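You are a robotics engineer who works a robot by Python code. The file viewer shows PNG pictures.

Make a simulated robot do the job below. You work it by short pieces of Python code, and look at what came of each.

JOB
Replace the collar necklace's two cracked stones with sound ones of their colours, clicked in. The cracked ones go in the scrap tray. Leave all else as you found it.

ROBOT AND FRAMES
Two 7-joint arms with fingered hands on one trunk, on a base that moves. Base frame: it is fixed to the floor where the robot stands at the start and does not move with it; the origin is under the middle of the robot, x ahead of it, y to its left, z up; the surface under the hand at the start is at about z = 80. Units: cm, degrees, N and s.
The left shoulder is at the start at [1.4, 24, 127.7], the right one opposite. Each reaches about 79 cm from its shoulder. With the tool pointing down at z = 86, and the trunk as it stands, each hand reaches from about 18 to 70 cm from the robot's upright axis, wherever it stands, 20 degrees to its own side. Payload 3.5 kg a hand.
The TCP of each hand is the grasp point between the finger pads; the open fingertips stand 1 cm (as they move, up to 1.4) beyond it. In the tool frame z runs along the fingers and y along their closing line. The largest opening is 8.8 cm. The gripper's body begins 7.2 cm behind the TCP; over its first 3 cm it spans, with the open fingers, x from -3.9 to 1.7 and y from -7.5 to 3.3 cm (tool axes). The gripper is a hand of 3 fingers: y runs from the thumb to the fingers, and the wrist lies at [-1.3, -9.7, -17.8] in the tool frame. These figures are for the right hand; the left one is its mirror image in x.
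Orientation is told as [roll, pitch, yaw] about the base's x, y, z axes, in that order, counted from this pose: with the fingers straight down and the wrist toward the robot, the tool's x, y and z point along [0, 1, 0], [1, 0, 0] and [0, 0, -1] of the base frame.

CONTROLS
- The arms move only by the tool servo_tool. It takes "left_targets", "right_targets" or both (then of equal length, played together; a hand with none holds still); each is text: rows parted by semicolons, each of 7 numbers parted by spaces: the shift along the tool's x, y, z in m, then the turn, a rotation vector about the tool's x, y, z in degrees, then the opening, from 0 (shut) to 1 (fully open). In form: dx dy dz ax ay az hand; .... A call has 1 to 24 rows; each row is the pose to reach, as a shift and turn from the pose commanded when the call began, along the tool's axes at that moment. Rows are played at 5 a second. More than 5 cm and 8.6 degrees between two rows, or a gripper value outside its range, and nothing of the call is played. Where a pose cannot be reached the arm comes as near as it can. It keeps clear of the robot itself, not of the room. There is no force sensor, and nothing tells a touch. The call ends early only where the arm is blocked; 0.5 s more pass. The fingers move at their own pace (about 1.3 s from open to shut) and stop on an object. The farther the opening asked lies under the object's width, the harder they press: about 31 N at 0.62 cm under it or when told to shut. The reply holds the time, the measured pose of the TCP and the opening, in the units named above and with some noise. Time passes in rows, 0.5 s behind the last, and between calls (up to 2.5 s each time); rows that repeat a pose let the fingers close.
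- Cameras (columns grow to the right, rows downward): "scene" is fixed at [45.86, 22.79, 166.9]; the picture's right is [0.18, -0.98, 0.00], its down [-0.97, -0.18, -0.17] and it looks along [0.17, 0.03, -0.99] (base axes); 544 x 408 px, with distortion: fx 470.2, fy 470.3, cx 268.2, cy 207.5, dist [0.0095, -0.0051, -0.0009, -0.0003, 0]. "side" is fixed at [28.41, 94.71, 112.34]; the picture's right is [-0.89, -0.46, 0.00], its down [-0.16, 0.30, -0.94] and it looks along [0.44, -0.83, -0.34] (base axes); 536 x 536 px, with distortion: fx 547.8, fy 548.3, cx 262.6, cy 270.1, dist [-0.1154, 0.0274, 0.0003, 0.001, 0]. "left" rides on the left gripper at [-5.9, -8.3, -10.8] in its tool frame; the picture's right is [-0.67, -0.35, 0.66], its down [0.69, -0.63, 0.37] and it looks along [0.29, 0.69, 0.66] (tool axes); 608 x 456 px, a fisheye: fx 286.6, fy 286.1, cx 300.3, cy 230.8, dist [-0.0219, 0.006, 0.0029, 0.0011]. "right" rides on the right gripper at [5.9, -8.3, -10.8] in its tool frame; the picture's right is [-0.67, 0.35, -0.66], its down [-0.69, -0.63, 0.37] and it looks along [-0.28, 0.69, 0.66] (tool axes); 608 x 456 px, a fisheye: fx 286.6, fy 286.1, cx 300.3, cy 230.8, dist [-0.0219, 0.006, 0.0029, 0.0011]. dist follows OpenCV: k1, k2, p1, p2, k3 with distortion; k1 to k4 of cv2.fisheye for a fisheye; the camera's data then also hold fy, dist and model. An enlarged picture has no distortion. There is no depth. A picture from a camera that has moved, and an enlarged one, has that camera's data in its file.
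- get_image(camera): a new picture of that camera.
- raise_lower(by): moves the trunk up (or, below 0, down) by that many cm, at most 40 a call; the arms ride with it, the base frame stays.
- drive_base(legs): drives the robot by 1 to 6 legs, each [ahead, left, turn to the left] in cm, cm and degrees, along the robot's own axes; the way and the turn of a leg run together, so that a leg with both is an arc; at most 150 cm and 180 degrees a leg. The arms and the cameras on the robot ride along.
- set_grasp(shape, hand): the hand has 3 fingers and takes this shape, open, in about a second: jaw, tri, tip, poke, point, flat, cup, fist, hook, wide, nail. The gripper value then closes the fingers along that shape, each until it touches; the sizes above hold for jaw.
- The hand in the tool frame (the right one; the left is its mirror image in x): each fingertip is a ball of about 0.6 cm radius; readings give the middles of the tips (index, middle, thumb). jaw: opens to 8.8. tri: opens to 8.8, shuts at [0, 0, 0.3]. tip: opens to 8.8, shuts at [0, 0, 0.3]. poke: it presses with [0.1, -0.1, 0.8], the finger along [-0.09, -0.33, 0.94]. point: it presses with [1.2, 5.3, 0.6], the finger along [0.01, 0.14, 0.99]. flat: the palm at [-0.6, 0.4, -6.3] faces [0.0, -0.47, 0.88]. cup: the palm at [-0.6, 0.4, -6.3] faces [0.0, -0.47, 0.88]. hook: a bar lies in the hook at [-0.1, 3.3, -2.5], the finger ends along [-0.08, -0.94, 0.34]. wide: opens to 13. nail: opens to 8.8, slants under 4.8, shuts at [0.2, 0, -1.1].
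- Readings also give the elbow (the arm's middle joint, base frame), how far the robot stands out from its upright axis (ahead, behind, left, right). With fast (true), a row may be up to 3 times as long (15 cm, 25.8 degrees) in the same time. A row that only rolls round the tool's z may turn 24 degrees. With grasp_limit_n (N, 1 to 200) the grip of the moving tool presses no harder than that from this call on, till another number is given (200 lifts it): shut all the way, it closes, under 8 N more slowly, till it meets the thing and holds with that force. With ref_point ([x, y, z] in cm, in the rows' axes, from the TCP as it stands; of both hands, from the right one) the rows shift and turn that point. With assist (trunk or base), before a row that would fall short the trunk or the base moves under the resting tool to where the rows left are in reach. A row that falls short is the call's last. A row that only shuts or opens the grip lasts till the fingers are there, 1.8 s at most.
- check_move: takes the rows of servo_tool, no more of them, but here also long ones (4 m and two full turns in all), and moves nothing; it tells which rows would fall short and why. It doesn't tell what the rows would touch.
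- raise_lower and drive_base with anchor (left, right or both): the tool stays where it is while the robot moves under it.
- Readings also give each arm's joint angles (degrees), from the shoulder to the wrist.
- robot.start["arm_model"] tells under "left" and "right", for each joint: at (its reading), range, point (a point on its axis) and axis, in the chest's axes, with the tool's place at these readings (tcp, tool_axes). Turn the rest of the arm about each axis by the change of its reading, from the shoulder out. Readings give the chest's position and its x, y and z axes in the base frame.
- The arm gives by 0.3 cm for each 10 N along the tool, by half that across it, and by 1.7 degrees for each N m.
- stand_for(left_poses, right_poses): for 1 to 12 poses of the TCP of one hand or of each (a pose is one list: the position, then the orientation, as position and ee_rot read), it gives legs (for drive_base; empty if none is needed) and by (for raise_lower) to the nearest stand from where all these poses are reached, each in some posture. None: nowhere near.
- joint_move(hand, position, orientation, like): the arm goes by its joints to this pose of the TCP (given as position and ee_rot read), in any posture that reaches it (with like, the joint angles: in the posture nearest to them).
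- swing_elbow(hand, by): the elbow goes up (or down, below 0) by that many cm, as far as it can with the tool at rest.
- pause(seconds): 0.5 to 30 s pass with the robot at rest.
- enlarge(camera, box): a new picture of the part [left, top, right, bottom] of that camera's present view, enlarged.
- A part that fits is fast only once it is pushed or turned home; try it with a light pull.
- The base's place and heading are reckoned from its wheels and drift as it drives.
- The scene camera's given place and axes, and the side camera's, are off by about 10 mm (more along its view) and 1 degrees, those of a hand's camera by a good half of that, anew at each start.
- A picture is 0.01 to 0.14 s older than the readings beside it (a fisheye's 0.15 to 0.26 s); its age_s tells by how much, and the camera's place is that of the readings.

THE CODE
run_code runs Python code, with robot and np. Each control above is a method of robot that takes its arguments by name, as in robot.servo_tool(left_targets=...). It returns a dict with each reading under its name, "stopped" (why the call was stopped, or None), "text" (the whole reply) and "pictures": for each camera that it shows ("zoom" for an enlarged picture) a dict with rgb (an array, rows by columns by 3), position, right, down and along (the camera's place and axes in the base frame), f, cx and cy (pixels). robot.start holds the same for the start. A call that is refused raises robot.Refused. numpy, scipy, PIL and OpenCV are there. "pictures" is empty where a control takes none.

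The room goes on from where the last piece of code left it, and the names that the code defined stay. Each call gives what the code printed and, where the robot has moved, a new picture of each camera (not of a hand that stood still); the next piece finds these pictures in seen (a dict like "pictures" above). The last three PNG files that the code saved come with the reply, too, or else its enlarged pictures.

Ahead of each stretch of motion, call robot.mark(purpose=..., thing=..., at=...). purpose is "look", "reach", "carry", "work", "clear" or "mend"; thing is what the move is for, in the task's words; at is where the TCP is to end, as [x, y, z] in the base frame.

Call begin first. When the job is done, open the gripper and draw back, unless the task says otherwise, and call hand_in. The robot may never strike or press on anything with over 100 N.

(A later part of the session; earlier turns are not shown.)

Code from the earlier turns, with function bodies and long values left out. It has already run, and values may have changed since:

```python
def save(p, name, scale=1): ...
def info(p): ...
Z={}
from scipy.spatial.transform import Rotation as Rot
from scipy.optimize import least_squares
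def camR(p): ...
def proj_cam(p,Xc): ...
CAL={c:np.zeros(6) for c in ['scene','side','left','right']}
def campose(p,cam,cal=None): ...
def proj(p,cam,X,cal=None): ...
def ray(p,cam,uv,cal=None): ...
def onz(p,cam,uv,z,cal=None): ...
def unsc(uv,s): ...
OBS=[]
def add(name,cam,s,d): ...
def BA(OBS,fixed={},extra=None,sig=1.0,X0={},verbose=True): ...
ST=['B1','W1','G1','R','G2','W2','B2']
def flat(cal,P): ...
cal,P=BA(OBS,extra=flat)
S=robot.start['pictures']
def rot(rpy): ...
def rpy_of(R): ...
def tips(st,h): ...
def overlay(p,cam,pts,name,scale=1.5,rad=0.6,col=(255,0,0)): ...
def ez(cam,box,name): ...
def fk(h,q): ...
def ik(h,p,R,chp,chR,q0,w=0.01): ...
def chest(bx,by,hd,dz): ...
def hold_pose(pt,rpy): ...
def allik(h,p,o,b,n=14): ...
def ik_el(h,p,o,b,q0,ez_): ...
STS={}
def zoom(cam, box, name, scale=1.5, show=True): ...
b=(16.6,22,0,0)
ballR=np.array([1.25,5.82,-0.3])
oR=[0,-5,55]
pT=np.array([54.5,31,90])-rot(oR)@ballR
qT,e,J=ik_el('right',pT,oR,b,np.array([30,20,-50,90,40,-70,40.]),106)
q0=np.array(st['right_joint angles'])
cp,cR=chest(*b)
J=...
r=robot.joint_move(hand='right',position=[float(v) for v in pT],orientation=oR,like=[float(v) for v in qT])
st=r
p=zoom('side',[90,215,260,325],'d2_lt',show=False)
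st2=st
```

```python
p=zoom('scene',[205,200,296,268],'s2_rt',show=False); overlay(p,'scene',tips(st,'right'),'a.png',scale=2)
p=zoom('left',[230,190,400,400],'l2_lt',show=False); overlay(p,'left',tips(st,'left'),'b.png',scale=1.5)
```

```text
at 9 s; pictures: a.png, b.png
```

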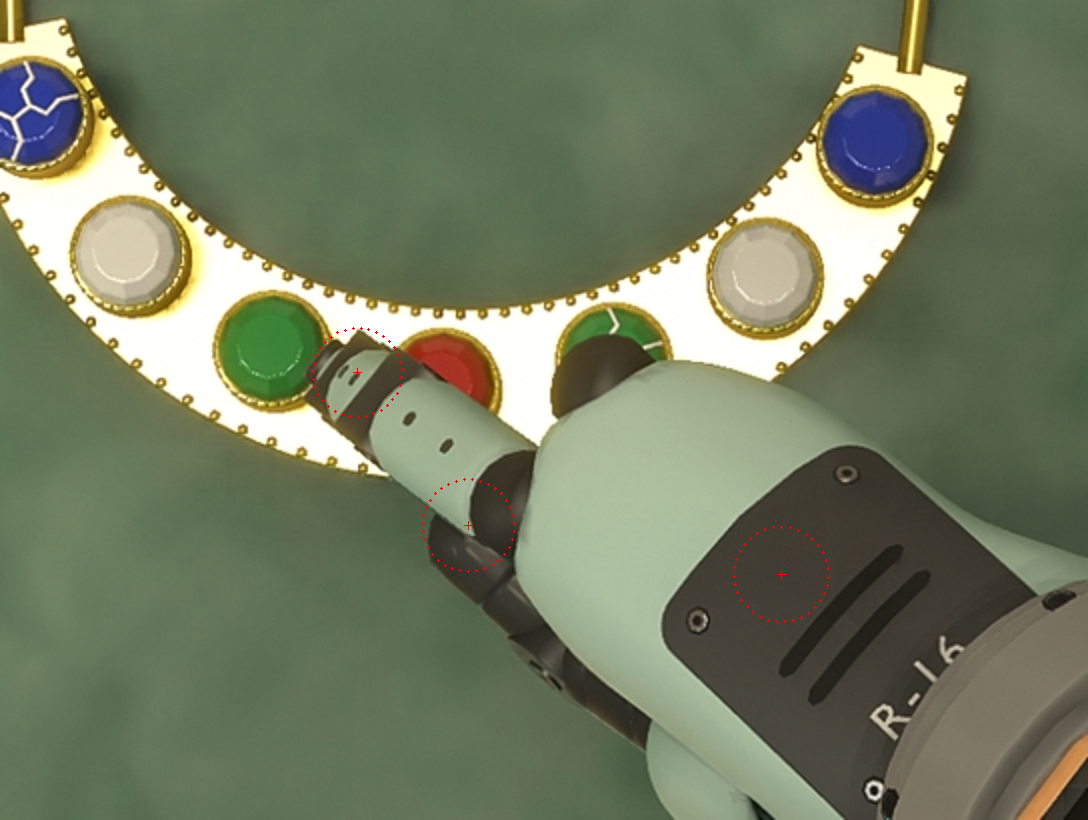

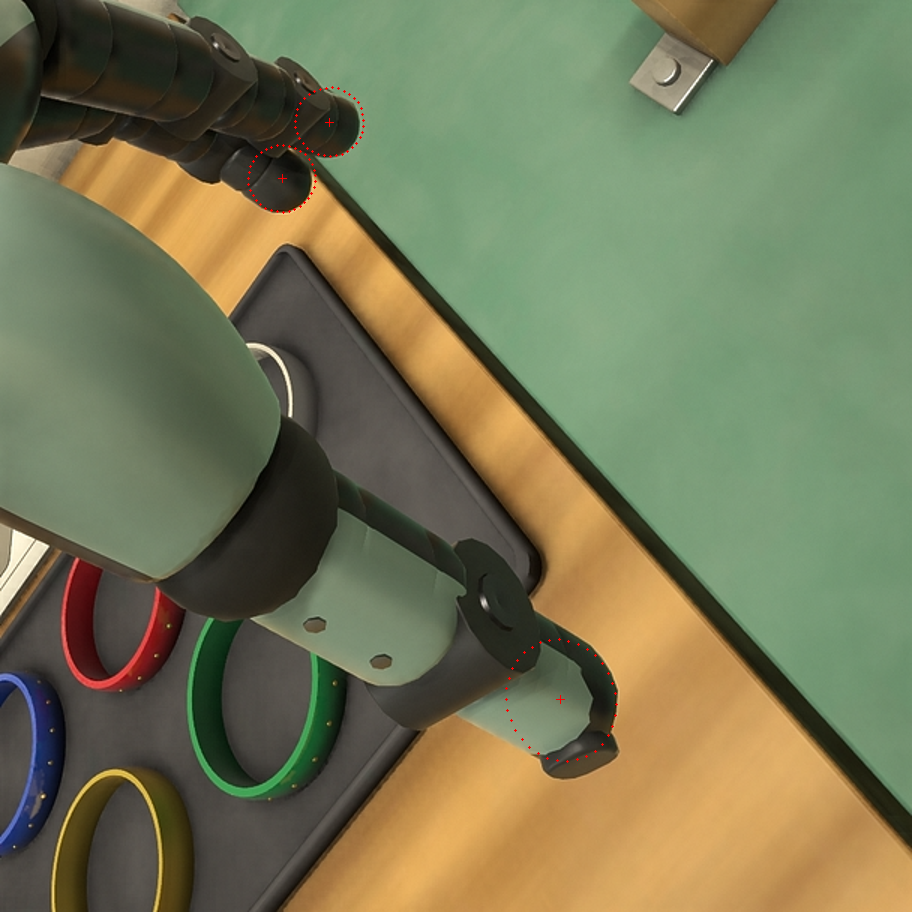

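```python
add('r2_neck','right',1.5,dict(B1=(461,107),W1=(396,165),G1=(364,262),R=(369,393),G2=(421,533),W2=(508,655),B2=(611,728),cRo=(623,810)))
MOUNT={}
for h in ['left','right']:
    p=robot.start['pictures'][h]; Rt=rot(robot.start[h+'_ee_rot'])
    MOUNT[h]=(Rt.T@(p['position']-np.array(robot.start[h+'_position'])),Rt.T@camR(p)); print(h,MOUNT[h])
p=Z['r2_neck']; Rt=rot(st2['right_ee_rot']); print(Rt.T@(p['position']-np.array(st2['right_position'])),Rt.T@camR(p))
p=Z['l2_lt']; Rt=rot(st2['left_ee_rot']); print(Rt.T@(p['position']-np.array(st2['left_position'])),Rt.T@camR(p))
EP={0:robot.start,2:st2}
TOBS=[]
def addtip(name,cam,s,ep,h,d,sig=1.5):
    for i,uv in d.items(): TOBS.append((name,cam,ep,h,i,unsc(uv,s),sig))
addtip('d0_rt','side',1.5,0,'right',{0:(177,582),1:(196,580),2:(618,604)})
addtip('d0_lt','side',1.5,0,'left',{1:(106,508),2:(680,560)})
addtip('r0_rt','right',1.5,0,'right',{0:(418,192),1:(463,243)})
addtip('r0_rt','right',1.5,0,'right',{2:(184,738)},3)
addtip('r2_neck','right',1.5,2,'right',{0:(631,138)},2)
addtip('d2_rt','side',2,2,'right',{0:(341,831),1:(711,364),2:(573,627)})
addtip('d2_lt','side',2,2,'left',{1:(190,629),0:(274,586),2:(925,750)})
addtip('l2_lt','left',1.5,2,'left',{0:(327,123),1:(279,180)})
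addtip('l2_lt','left',1.5,2,'left',{2:(562,703)},3)
addtip('s2_rt','scene',2,2,'right',{0:(350,377)},3)
def epoch(name): return int(name.split('_')[0][1:])
def BA2(extra=None,verbose=True):
    names=sorted({o[2] for o in OBS}); cams=['scene','side','left','right']
    grp=sorted({(epoch(o[0]),o[1]) for o in OBS if o[1] in('left','right')}|{(t[2],t[3]) for t in TOBS})
    n0=27; n1=n0+6*len(grp)
    def unpack(x):
        cal={c:x[6*i:6*i+6] for i,c in enumerate(cams)}
        G={g:x[n0+6*i:n0+6*i+6] for i,g in enumerate(grp)}
        return cal,x[24:27],G,{n:x[n1+3*i:n1+3*i+3] for i,n in enumerate(names)}
    byim={}
    for o in OBS: byim.setdefault((o[0],o[1]),[]).append(o)
    def fwd(ep,h,G,od):   # reported -> true : X_true = A@X+b
        g=G[(ep,h)]; c=PIV[(ep,h)]
        A=Rot.from_rotvec(np.radians(g[3:])).as_matrix(); b=c-A@c+g[:3]
        if ep==0:
            Rz=Rot.from_euler('z',od[2],degrees=True).as_matrix(); A=Rz@A; b=Rz@b+[od[0],od[1],0]
        return A,b
    PIV={}
    for o in OBS:
        if o[1] in('left','right'): PIV[(epoch(o[0]),o[1])]=np.array(Z[o[0]]['position'])
    for t in TOBS: PIV[(t[2],t[3])]=np.array(EP[t[2]][t[3]+'_position'])
    TW={(t[2],t[3]):tips(EP[t[2]],t[3]) for t in TOBS}
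    labels=[]
    def res(x):
        cal,od,G,Pp=unpack(x); out=[]; labels.clear()
        T={g:fwd(*g,G,od) for g in grp}
        for (nm,c),os_ in byim.items():
            X=np.array([Pp[o[2]] for o in os_])
            if c in('left','right'):
                A,b=T[(epoch(nm),c)]; X=(X-b)@A
            out.append(((proj(Z[nm],c,X,cal)-np.array([o[3] for o in os_]))/1.0).ravel()); labels.extend([(nm,o[2]) for o in os_])
        for nm,c,ep,h,i,uv,sg in TOBS:
            if c==h:
                m=MOUNT[h]; Xc=(np.array(EP[ep][h+'_fingertips'][i])-m[0])@m[1]
                Xc=(Xc-cal[c][:3])@Rot.from_rotvec(np.radians(cal[c][3:])).as_matrix()
                out.append((proj_cam(Z[nm],Xc)[0]-uv)/sg)
            else:
                A,b=T[(ep,h)]; X=A@TW[(ep,h)][i]+b
                if c in('left','right'):
                    A,b=T[(ep,c)]; X=(X-b)@A
                out.append((proj(Z[nm],c,X,cal)[0]-uv)/sg)
            labels.append((nm,h,i))
        for c in cams:
            s=0.8 if c in('scene','side') else 0.4
            out.append(cal[c]/s)
        out.append(od/[0.5,0.5,0.5])
        for g in grp: out.append(G[g]/[0.06,0.06,0.06,0.12,0.12,0.12])
        if extra: out.append(extra(cal,Pp))
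        return np.concatenate(out)
    x0=np.r_[np.concatenate([CAL[c] for c in cams]),np.zeros(3+6*len(grp)),np.concatenate([P.get(n,[58,28,81]) for n in names])]
    s=least_squares(res,x0,loss='soft_l1',f_scale=2,max_nfev=30)
    cal,od,G,Pp=unpack(s.x); res(s.x)
    if verbose:
        print('rms',np.sqrt(np.mean(s.fun[:2*len(labels)]**2)),'od',od)
        for i,l in enumerate(labels):
            e=s.fun[2*i:2*i+2]
            if np.hypot(*e)>2.2: print('  big',l,e)
        for g in grp: print(g,G[g])
        for c in cal: print(c,cal[c])
    return cal,Pp,G
cal,P2,G=BA2(flat)
CAL.update(cal); P.update(P2)
for k in P: print(k,P[k])
```

```text
left (array([ -5.73,  -8.09, -10.82]), array([[-0.67,  0.68,  0.28],
       [-0.35, -0.63,  0.69],
       [ 0.65,  0.37,  0.66]]))
right (array([  5.88,  -8.41, -10.8 ]), array([[-0.67, -0.69, -0.29],
       [ 0.35, -0.63,  0.69],
       [-0.66,  0.36,  0.66]]))
[  5.75  -8.44 -10.71] [[-0.67 -0.69 -0.28]
 [ 0.35 -0.63  0.69]
 [-0.65  0.37  0.66]]
[ -5.68  -8.31 -10.89] [[-0.67  0.69  0.28]
 [-0.35 -0.63  0.7 ]
 [ 0.66  0.37  0.66]]
rms 0.7222811425322965 od [ 0.12  0.04 -0.17]
  big ('r0_rt', 'right', 2) [ 0.9  -2.17]
  big ('r2_neck', 'right', 0) [2.14 1.88]
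  big ('d2_rt', 'right', 0) [-0.29 -3.08]
(0, 'left') [ 0.01 -0.03  0.04 -0.09 -0.05 -0.06]
(0, 'right') [-0.01  0.03  0.02  0.16  0.05  0.03]
(1, 'left') [ 0.03 -0.01 -0.03  0.09 -0.    0.07]
(1, 'right') [-0.02  0.   -0.1   0.   -0.   -0.03]
(2, 'left') [-0.02  0.01  0.03  0.   -0.11  0.01]
(2, 'right') [ 0.   -0.01  0.03 -0.08 -0.02 -0.  ]
scene [-0.6  -0.11  1.32  0.14  0.08  0.05]
side [-0.97 -0.14 -0.56  0.2   0.2  -0.53]
left [ 0.34 -0.09 -0.69  0.04 -0.03  0.33]
right [ 0.37 -0.25 -0.09 -0.01 -0.77  0.29]
B1 [58.29 36.76 81.83]
B2 [60.16 24.09 81.82]
G1 [55.46 32.44 81.82]
G2 [56.2  27.37 81.84]
R [55.36 29.84 81.82]
W1 [56.49 34.86 81.81]
W2 [57.88 25.34 81.83]
bL [67.8  33.73 80.4 ]
bR [68.38 29.71 80.4 ]
cLi [60.03 36.76 80.19]
cLo [59.37 38.36 80.2 ]
cRi [61.84 24.56 80.14]
cRo [61.66 22.85 80.26]
hole [69.16 -6.79 80.92]
k1 [68.75  6.37 80.87]
k2 [65.2   5.78 80.88]
k3 [ 71.91 -12.32  80.87]
k4 [ 68.39 -12.92  80.88]
sB [67.94  0.29 82.05]
sG [ 69.73 -10.31  82.04]
sP [68.53 -3.24 82.06]
sY [67.34  3.85 82.06]
at 9 s; pictures: none, as the robot has not moved
```

```python
for h,sx in(('left',-1),('right',1)):
    MOUNT[h]=(np.array([5.87*sx,-8.33,-10.8]),MOUNT[h][1])
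cal,P2,G=BA2(flat); CAL.update(cal); P.update(P2)
for k in ST+['sB','sG']: print(k,P[k])
from scipy.interpolate import CubicSpline, PchipInterpolator
CMD={'left':[np.array([51.83,65.2,97.85]),rot([0,0.2,-0.1]),1.0],'right':[pT.copy(),rot(oR),1.0]}
def path(h,wps,n,ease=True):
    """wps: list of (pos,rpy or R,open); smooth path through them in n rows"""
    p0,Rr,g0=CMD[h]
    Ps=[p0]+[np.array(w[0],float) for w in wps]
    Rs=[Rr]+[(rot(w[1]) if np.ndim(w[1])==1 else w[1]) for w in wps]
    Gs=[g0]+[w[2] for w in wps]
    V=np.array([Rot.from_matrix(Rr.T@R).as_rotvec() for R in Rs]); Ps=np.array(Ps)
    d=np.maximum(np.linalg.norm(np.diff(Ps,axis=0),axis=1)+8*np.linalg.norm(np.diff(V,axis=0),axis=1),1e-3)**0.7
    s=np.r_[0,np.cumsum(d)]/d.sum()
    f=PchipInterpolator(s,np.c_[Ps,V,Gs])
    t=np.arange(1,n+1)/n
    if ease: t=0.25*t+0.75*(0.5-0.5*np.cos(np.pi*t))
    return [(y[:3],Rr@Rot.from_rotvec(y[3:6]).as_matrix(),float(np.clip(y[6],0,1))) for y in f(t)]
def rows(h,poses):
    p0,Rr,_=CMD[h]; out=[]
    for p,R,g in poses:
        d=Rr.T@(p-p0)/100; v=np.degrees(Rot.from_matrix(Rr.T@R).as_rotvec())
        out.append(' '.join(['%.5f'%x for x in d]+['%.3f'%x for x in v]+['%.3f'%g]))
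    return '; '.join(out)
def brief(r):
    print('t',r.get('t'),'stopped',r['stopped'])
    for h in('left','right'):
        print(h,'pos',r[h+'_position'],'cmd',CMD[h][0],'rot',r[h+'_ee_rot'],'w',r[h+'_width'],'tips',r[h+'_fingertips'],'q',r[h+'_joint angles'])
def play(left=None,right=None,check=False,**kw):
    global st
    a={}
    if left: a['left_targets']=rows('left',left)
    if right: a['right_targets']=rows('right',right)
    if check:
        r=robot.check_move(**a); print(r['text']); return r
    r=robot.servo_tool(**a,**kw); st=r
    if left: CMD['left']=list(left[-1])
    if right: CMD['right']=list(right[-1])
    if r['stopped'] or 'short' in r['text']: print(r['text'])
    brief(r); return r
ballR=np.array([1.09,5.22,-0.04])
def holdp(pt,o,gap): return np.array(pt)+[0,0,0.6+gap]-rot(o)@ballR
oL=[0,0,-30]
pL=np.array([P['B1'][0],P['B1'][1],83.6])-rot(oL)@[0,0.09,0]
L=path('left',[([54.5,46,92],[0,0,-20],0.5),(pL+[-0.3,0.8,3],oL,0.37),(pL,oL,0.37)],16)
Rr_=path('right',[(holdp(P['W1'],oR,3)+[-0.3,-0.5,0],oR,1),(holdp(P['W1'],oR,0.7),oR,1)],12); Rr_+= [Rr_[-1]]*4
play(L,Rr_,check=True)
```

```text
rms 0.7110858379340101 od [ 0.12  0.   -0.17]
  big ('r2_neck', 'right', 0) [1.75 2.04]
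  big ('d2_rt', 'right', 0) [-0.43 -3.35]
(0, 'left') [ 0.01 -0.05  0.03 -0.11 -0.02 -0.09]
(0, 'right') [-0.01  0.05  0.03  0.18  0.06  0.03]
(1, 'left') [ 0.02 -0.03 -0.04  0.09  0.02  0.04]
(1, 'right') [-0.02 -0.   -0.08  0.    0.   -0.02]
(2, 'left') [-0.01  0.02  0.03  0.   -0.11  0.01]
(2, 'right') [ 0.    0.    0.03 -0.07 -0.06  0.  ]
scene [-0.65 -0.13  1.34  0.13  0.13  0.07]
side [-0.99 -0.16 -0.61  0.19  0.21 -0.55]
left [ 0.11 -0.21 -0.63 -0.1   0.19  0.49]
right [ 0.33 -0.2  -0.1   0.03 -0.71  0.31]
B1 [58.29 36.76 81.81]
W1 [56.49 34.85 81.8 ]
G1 [55.46 32.43 81.81]
R [55.36 29.83 81.81]
G2 [56.2  27.36 81.82]
W2 [57.87 25.33 81.81]
B2 [60.16 24.08 81.8 ]
sB [67.94  0.28 82.04]
sG [ 69.72 -10.33  82.03]
every row is in reach
left fingertips at the last pose, as now bent (base frame): [[62.0, 33.7, 83.6], [62.8, 34.8, 83.5], [53.8, 39.2, 83.7]]
right fingertips at the last pose, as now bent (base frame): [[56.5, 34.8, 83.1], [54.5, 28.7, 87.3], [54.5, 32.8, 85.1]]
at 9 s; pictures: scene, side
```

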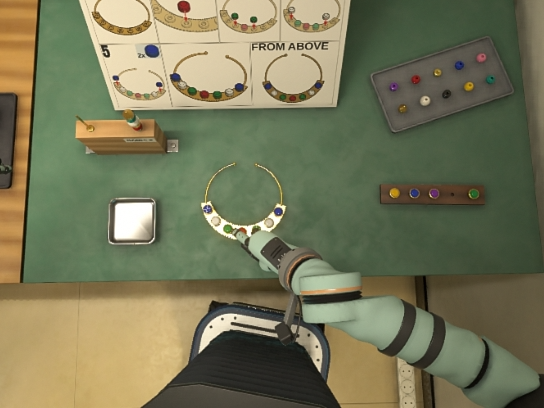

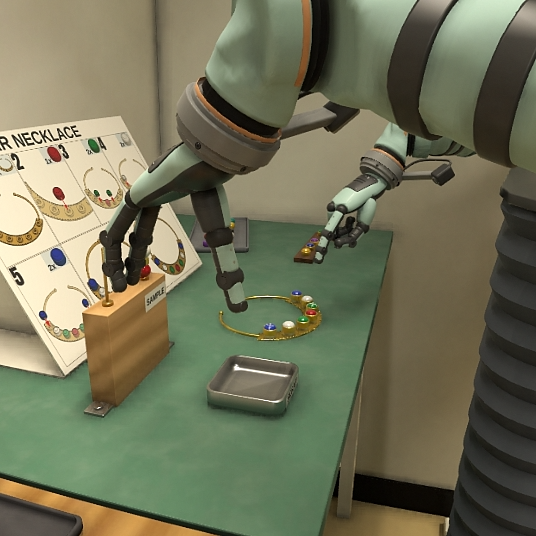

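```python
robot.mark(purpose='reach', thing='cracked blue stone', at=[float(v) for v in pL])
play(L,Rr_); EP[3]=st
def around(cam,X,half,name,scale=1.5,show=True,pts=None):
    p0=robot.get_image(camera=cam)['pictures'][cam] if cam in('left','right') else S[cam]
    u,v=proj(p0,cam,X)[0]; H,W=p0['rgb'].shape[:2]; hy=half*(H/W if cam=='scene' else 1)
    box=[max(0,u-half),max(0,v-hy),min(W,u+half),min(H,v+hy)]
    p=zoom(cam,box,name,scale,show and pts is None)
    if pts is not None: overlay(p,cam,pts,name+'.png',scale=scale)
    return p
TT=np.r_[tips(st,'left'),tips(st,'right')[:1]]
around('side',P['B1']+[0,0,1],45,'d3_a',2,pts=TT)
around('left',P['B1']+[0,0,1],65,'l3_a',1.5,pts=TT)
around('right',P['W1']+[0,0,1],65,'r3_a',1.5,pts=TT)
```

```text
t 13.3 stopped None
left pos [58.09, 36.69, 83.97] cmd [58.22 36.8  83.6 ] rot [0.0, -0.1, -29.8] w 3.26 tips [[-0.77, 2.23, 0.42], [0.64, 2.36, 0.26], [-0.04, -2.36, 0.25]] q [10.3, 27.0, -29.2, 104.2, 43.2, -70.6, 26.1]
right pos [54.4, 30.06, 82.6] cmd [54.4  29.97 82.6 ] rot [0.1, -5.1, 55.0] w 8.03 tips [[1.09, 5.22, -0.04], [-0.8, -0.58, -4.74], [1.53, 2.66, -2.34]] q [36.3, 16.9, -66.7, 88.4, 37.3, -53.0, 35.8]
at 13 s; pictures: scene, right, left, side, d3_a.png, l3_a.png, r3_a.png
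```

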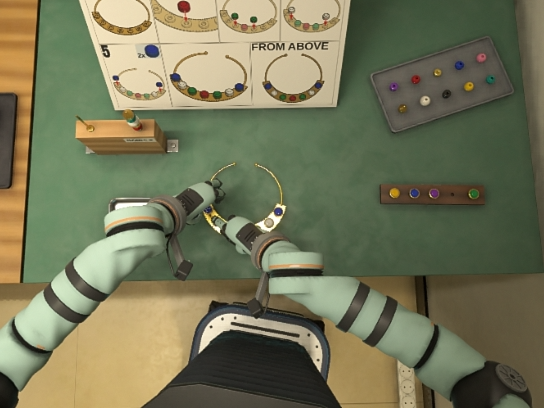

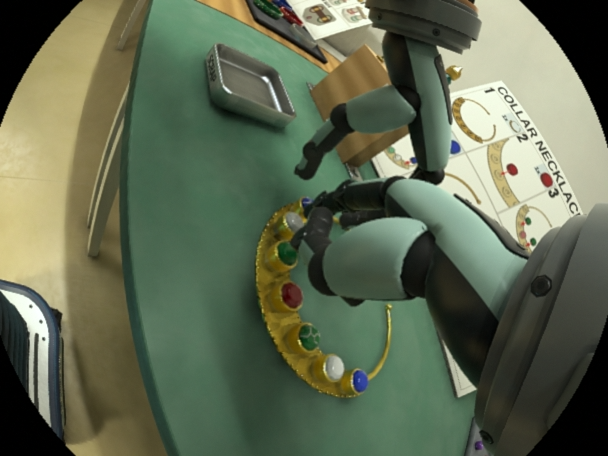

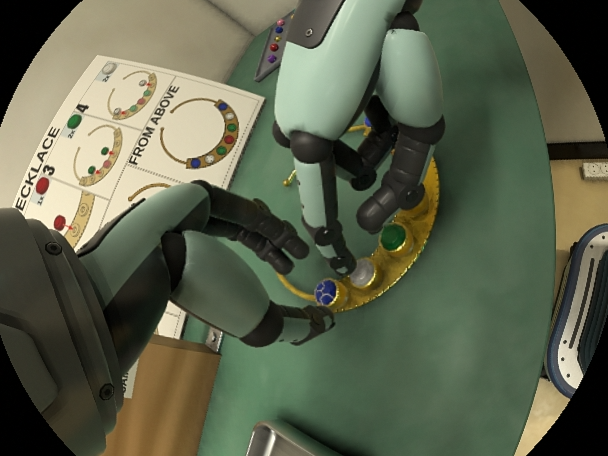

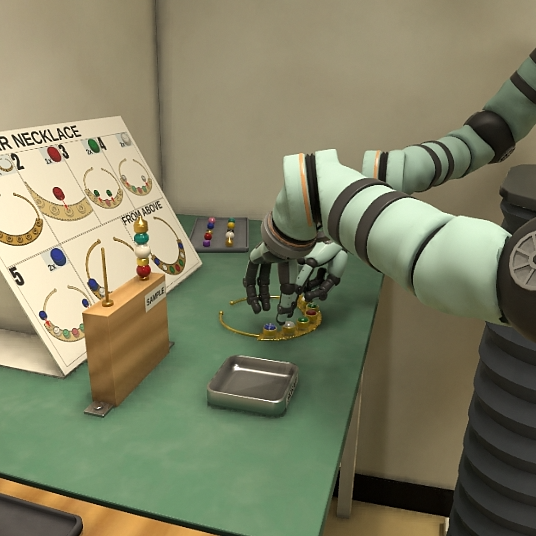

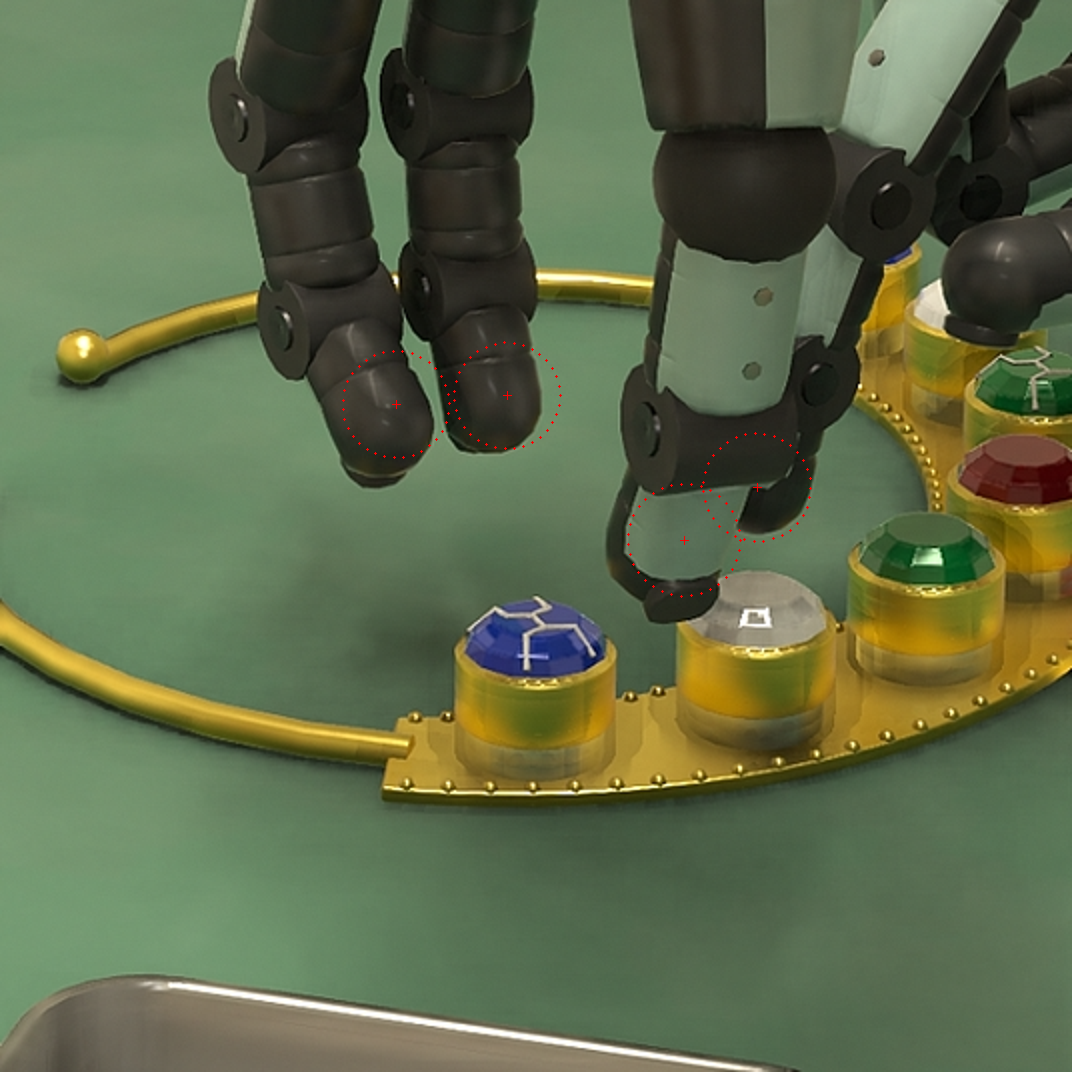

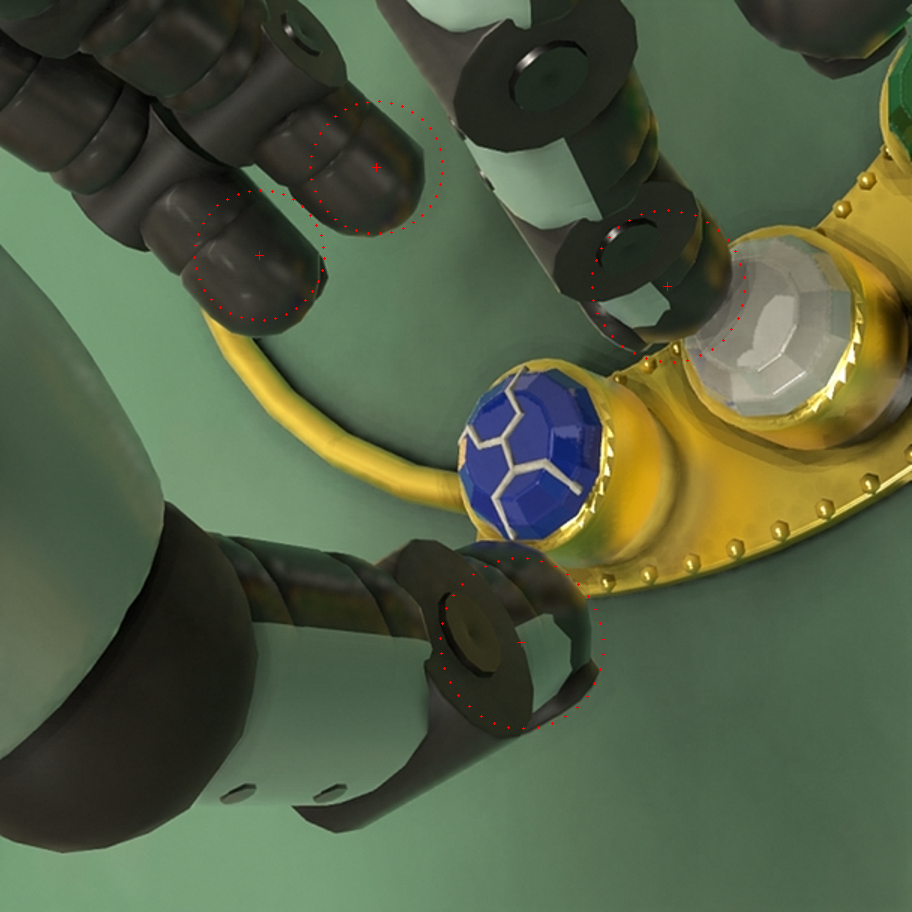

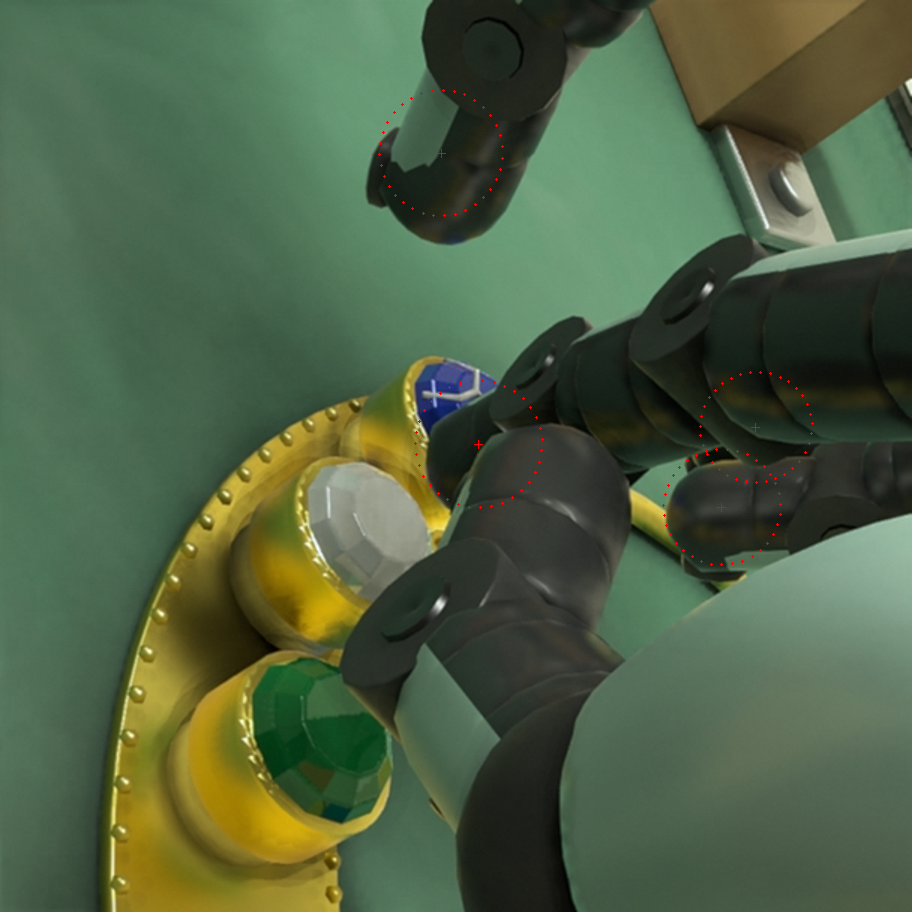

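```python
def pose_from_pic(p,h):
    R=camR(p)@MOUNT[h][1].T; return np.array(p['position'])-R@MOUNT[h][0],R
for h,n in(('left','l3_a'),('right','r3_a')):
    a,R=pose_from_pic(Z[n],h); print(h,a,rpy_of(R))
    a,R=pose_from_pic(seen[h],h); print(h,a,rpy_of(R))
print(robot.get_image(camera='left').keys())
def mkep(st,pl=None,pr=None):
    e=dict(st)
    for h,p in(('left',pl),('right',pr)):
        if p is not None:
            a,R=pose_from_pic(p,h); e[h+'_position']=a; e[h+'_ee_rot']=rpy_of(R)
    return e
EP[3]=mkep(st,Z['l3_a'],Z['r3_a'])
addtip('d3_a','side',2,3,'left',{1:(379,423),0:(492,402),2:(661,548)})
addtip('d3_a','side',2,3,'right',{0:(764,481),2:(995,270)})
addtip('l3_a','left',1.5,3,'left',{0:(365,177),1:(253,271)})
addtip('l3_a','left',1.5,3,'left',{2:(518,620)},4)
addtip('l3_a','left',1.5,3,'right',{0:(665,272)},4)
addtip('r3_a','right',1.5,3,'left',{2:(450,183),0:(720,512)},2)
add('l3_a','left',1.5,dict(B1=(508,455),W1=(750,326)))
add('r3_a','right',1.5,dict(W1=(383,525),G1=(340,728)))
cal,P2,G=BA2(flat); CAL.update(cal); P.update(P2)
for k in ST+['sB','sG']: print(k,P[k])
```

```text
left [58.25 36.75 83.82] [  0.08  -0.03 -30.  ]
left [58.25 36.75 83.82] [  0.08  -0.03 -30.  ]
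right [54.41 29.81 82.62] [ 0.18 -5.03 55.12]
right [54.41 29.81 82.62] [ 0.18 -5.03 55.12]
dict_keys(['stopped', 'text', 'taken', 'pictures'])
rms 0.9134430674093453 od [ 0.08  0.03 -0.19]
  big ('r0_rt', 'right', 0) [-2.02  1.06]
  big ('r2_neck', 'right', 0) [1.72 2.25]
  big ('d2_rt', 'right', 0) [-0.48 -3.31]
  big ('d2_lt', 'left', 2) [-1.4  -1.84]
  big ('l2_lt', 'left', 2) [-3.24 -0.75]
  big ('d3_a', 'left', 1) [-0.05 -2.88]
  big ('d3_a', 'right', 2) [1.28 2.33]
  big ('l3_a', 'left', 1) [-0.21 -3.99]
  big ('l3_a', 'left', 2) [-2.31  4.01]
  big ('r3_a', 'left', 2) [-2.41 -2.57]
  big ('r3_a', 'left', 0) [-0.37  4.12]
(0, 'left') [ 0.   -0.03  0.02 -0.09 -0.03 -0.06]
(0, 'right') [-0.    0.03  0.03  0.17  0.03  0.01]
(1, 'left') [ 0.02 -0.01 -0.04  0.12  0.01  0.04]
(1, 'right') [-0.02 -0.02 -0.08 -0.    0.01 -0.04]
(2, 'left') [-0.02  0.01  0.02  0.   -0.11  0.01]
(2, 'right') [-0.01 -0.02  0.02 -0.08 -0.07 -0.01]
(3, 'left') [ 0.03 -0.04 -0.01 -0.03  0.04  0.03]
(3, 'right') [-0.01  0.06  0.04 -0.01  0.04  0.04]
scene [-0.64 -0.09  1.28  0.15  0.13  0.07]
side [-0.97 -0.13 -0.62  0.21  0.21 -0.5 ]
left [ 0.21 -0.26 -0.74 -0.13  0.06  0.49]
right [ 0.32 -0.2  -0.13  0.05 -0.67  0.31]
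B1 [58.3  36.74 81.82]
W1 [56.48 34.84 81.78]
G1 [55.45 32.42 81.8 ]
R [55.35 29.81 81.8 ]
G2 [56.19 27.34 81.81]
W2 [57.86 25.31 81.81]
B2 [60.15 24.06 81.79]
sB [67.93  0.24 82.04]
sG [ 69.72 -10.38  82.03]
at 13 s; pictures: none, as the robot has not moved
```

```python
pG=np.array([P['B1'][0],P['B1'][1],81.35])-rot(oL)@[0,0.09,0]
robot.mark(purpose='reach', thing='cracked blue stone', at=[float(v) for v in pG])
L=path('left',[(pG,oL,0.37)],6)
Rr_=path('right',[(holdp(P['W1'],oR,-0.4),oR,1)],6)
L+=[(pG,rot(oL),0.0)]; Rr_+=[Rr_[-1]]
play(L,Rr_,grasp_limit_n=22); EP[4]=st
around('side',P['B1']+[0,0,1],45,'d4_a',2)
around('left',P['B1']+[0,0,0],65,'l4_a',1.5)
```

```text
t 16.4 stopped None
left pos [58.16, 36.64, 81.62] cmd [58.22 36.79 81.35] rot [0.0, -0.1, -29.8] w 0.88 tips [[-0.7, 0.58, 0.38], [0.75, 1.09, 0.23], [-0.04, -1.18, 0.18]] q [9.9, 26.2, -30.4, 100.1, 40.9, -65.6, 23.6]
right pos [54.35, 29.86, 81.69] cmd [54.39 29.95 81.48] rot [0.1, -5.5, 55.1] w 0.0 tips [[1.21, 5.36, 0.05], [-0.8, -0.58, -4.74], [1.53, 2.66, -2.34]] q [35.7, 16.5, -67.1, 86.5, 36.1, -50.4, 34.8]
at 16 s; pictures: scene, right, left, side, d4_a.png, l4_a.png
```

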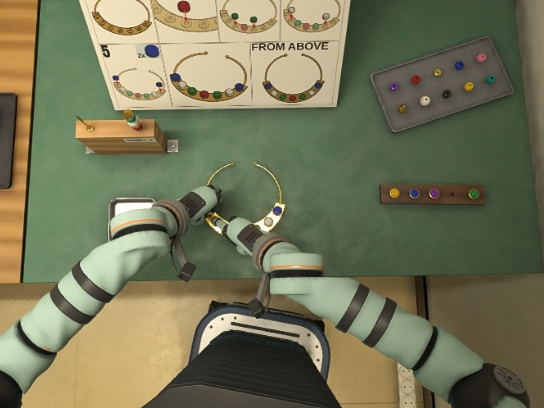

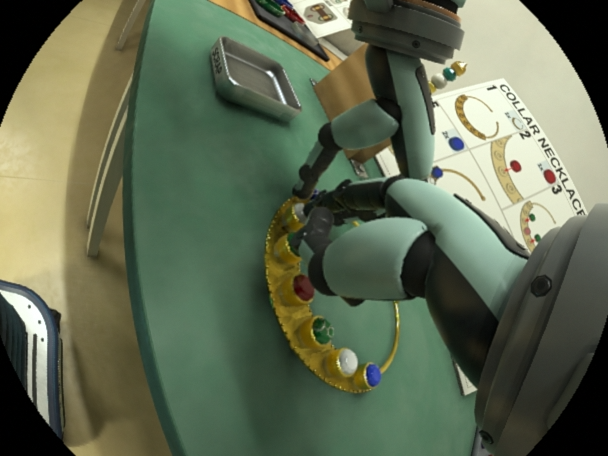

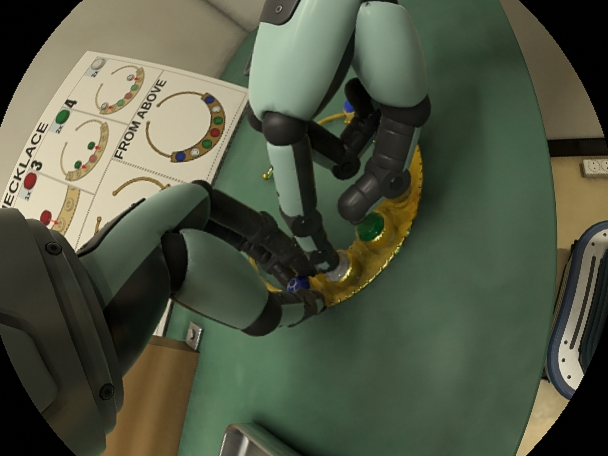

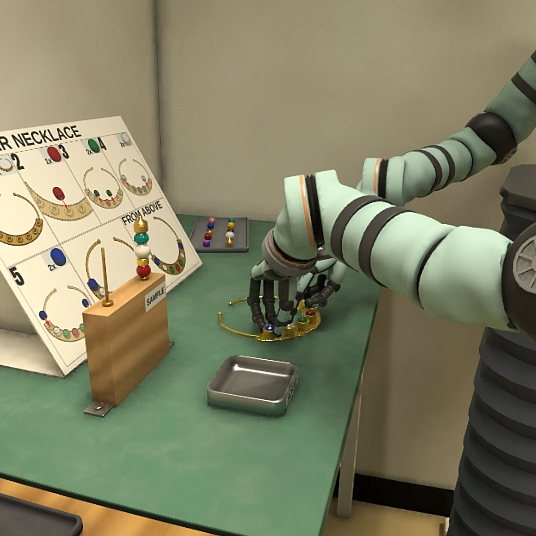

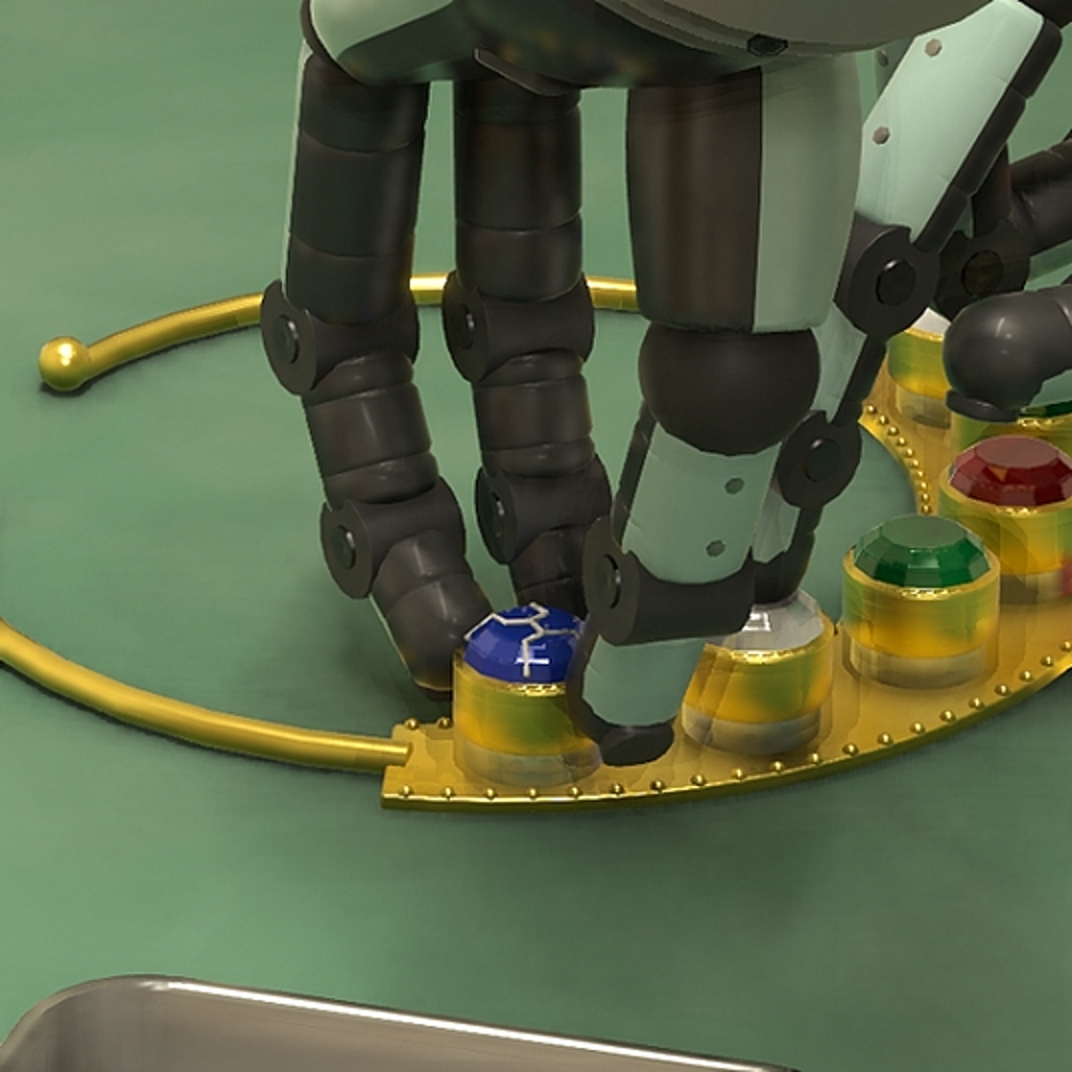

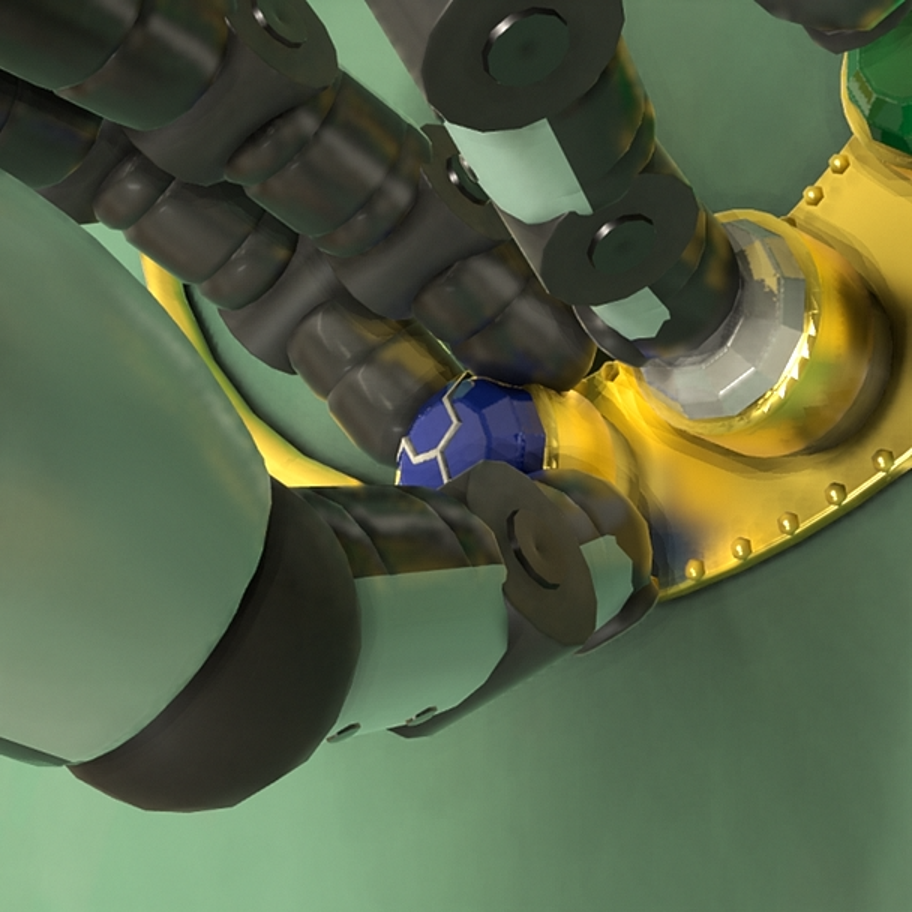

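```python
EP[4]=mkep(st,Z['l4_a'],seen['right'])
print(EP[4]['left_position'],EP[4]['left_ee_rot'],EP[4]['right_position'],EP[4]['right_ee_rot'])
TT=np.r_[tips(EP[4],'left'),tips(EP[4],'right')[:1]]; print(TT)
overlay(Z['d4_a'],'side',TT,'a.png',2,rad=0.55)
overlay(Z['l4_a'],'left',TT,'b.png',1.5,rad=0.55)
around('right',P['B1']+[0,0,0],50,'r4_a',1.5,pts=TT)
```

```text
[58.18 36.73 81.66] [  0.04  -0.07 -29.93] [54.33 29.85 81.68] [ 0.21 -5.33 54.97]
[[58.34 35.83 81.28]
 [59.5  36.84 81.44]
 [57.14 37.28 81.48]
 [56.41 34.92 82.13]]
at 16 s; pictures: a.png, b.png, r4_a.png
```

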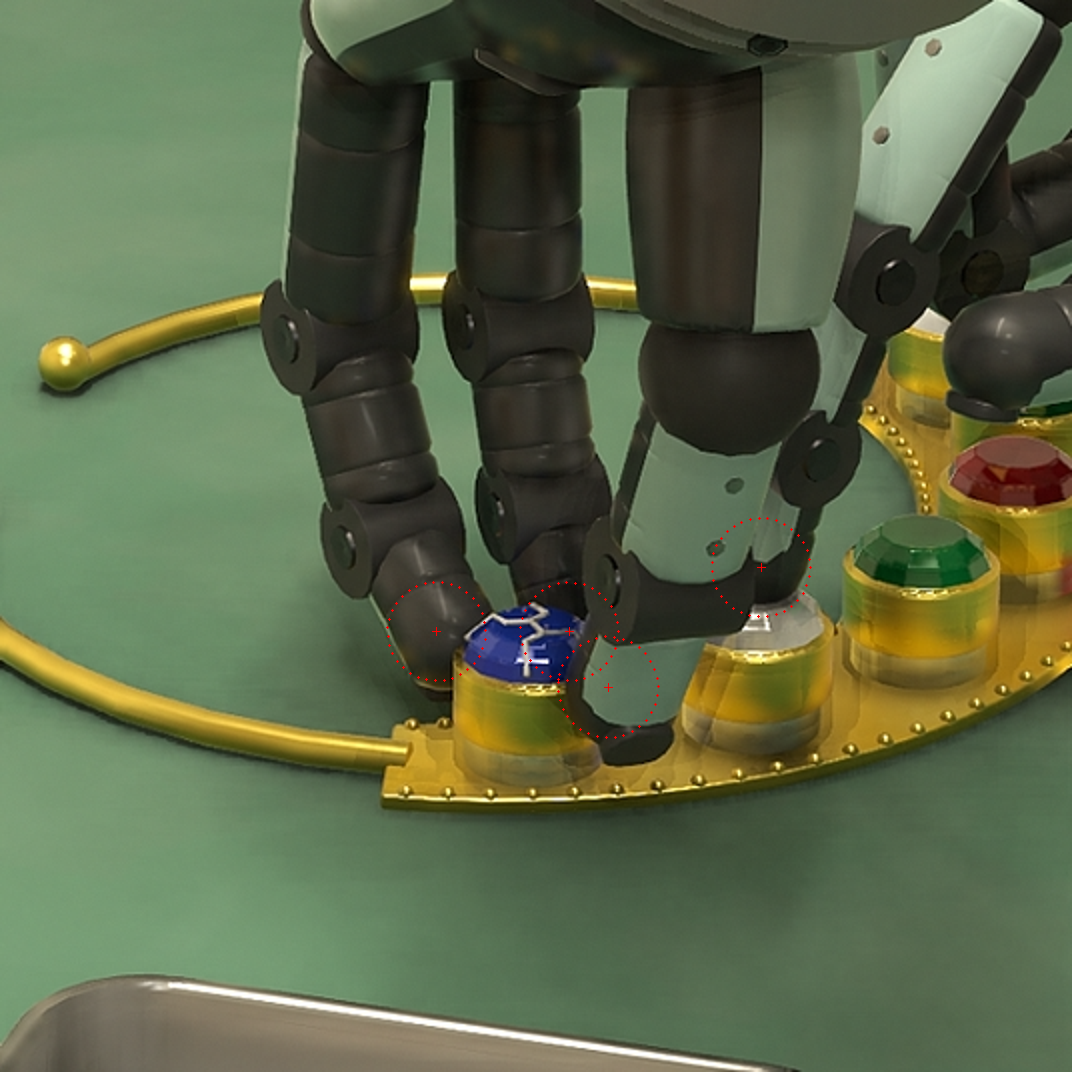

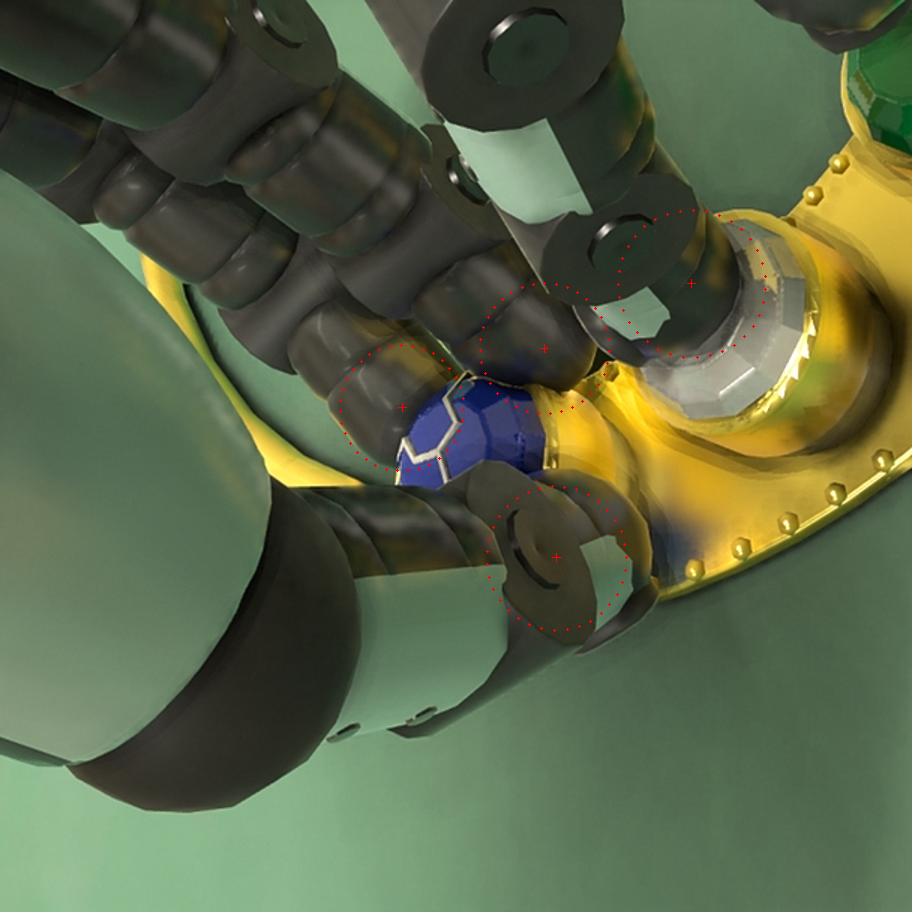

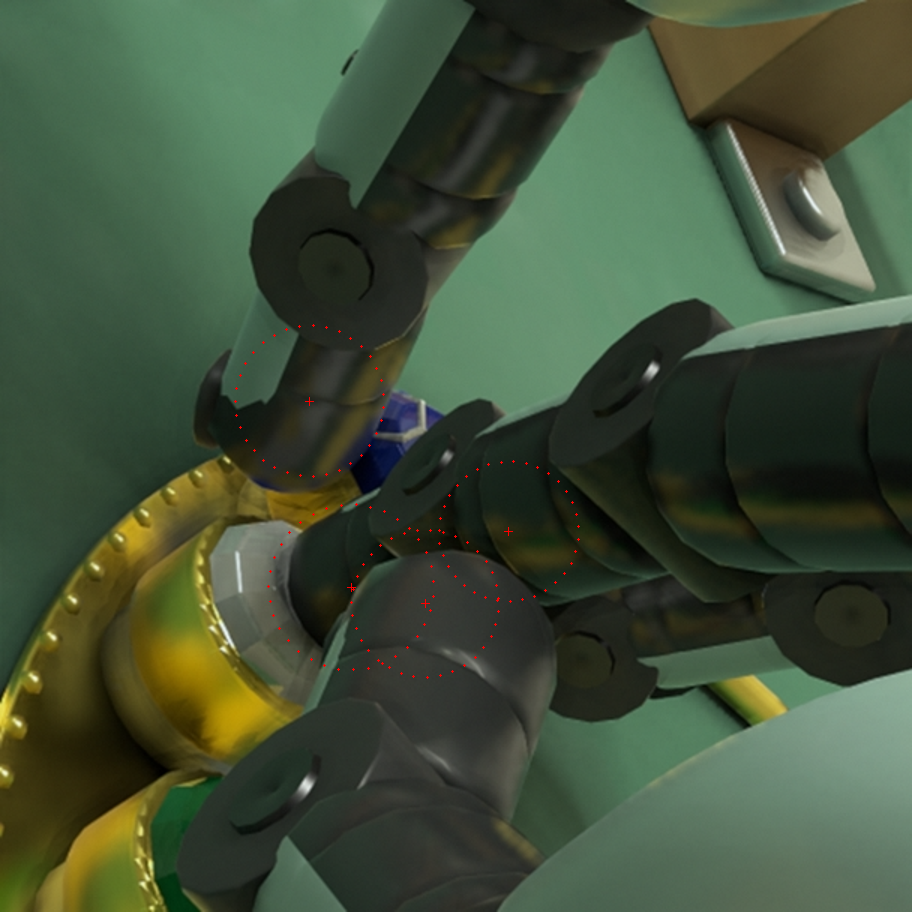

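```python
robot.mark(purpose='work', thing='cracked blue stone', at=[float(v) for v in pG+[0,0,1.5]])
L=[(pG+[0,0,z],rot(oL),0.0) for z in (0.1,0.25,0.45,0.7,1.0,1.3,1.5)]
pH=holdp(P['W1'],oR,-0.4)
Rr_=[(pH-[0,0,z],rot(oR),1) for z in (0.1,0.15,0.15,0.15,0.15,0.15,0.15)]
play(L,Rr_); EP[5]=st
around('side',P['B1']+[0,0,1],45,'d5_a',2)
around('left',P['B1']+[0,0,0],65,'l5_a',1.5)
```

```text
t 18.3 stopped None
left pos [58.27, 36.72, 83.17] cmd [58.22 36.79 82.85] rot [0.0, -0.1, -29.8] w 0.01 tips [[-0.77, 0.08, 0.31], [0.58, 0.09, 0.2], [-0.11, -0.09, 0.05]] q [10.2, 26.8, -29.6, 102.6, 42.5, -68.8, 25.2]
right pos [54.46, 29.9, 81.56] cmd [54.39 29.95 81.33] rot [0.3, -5.8, 55.0] w 0.0 tips [[1.21, 5.36, 0.05], [-0.8, -0.58, -4.74], [1.53, 2.66, -2.34]] q [35.5, 16.5, -67.1, 86.4, 35.8, -49.8, 34.6]
at 19 s; pictures: scene, left, side, d5_a.png, l5_a.png
```

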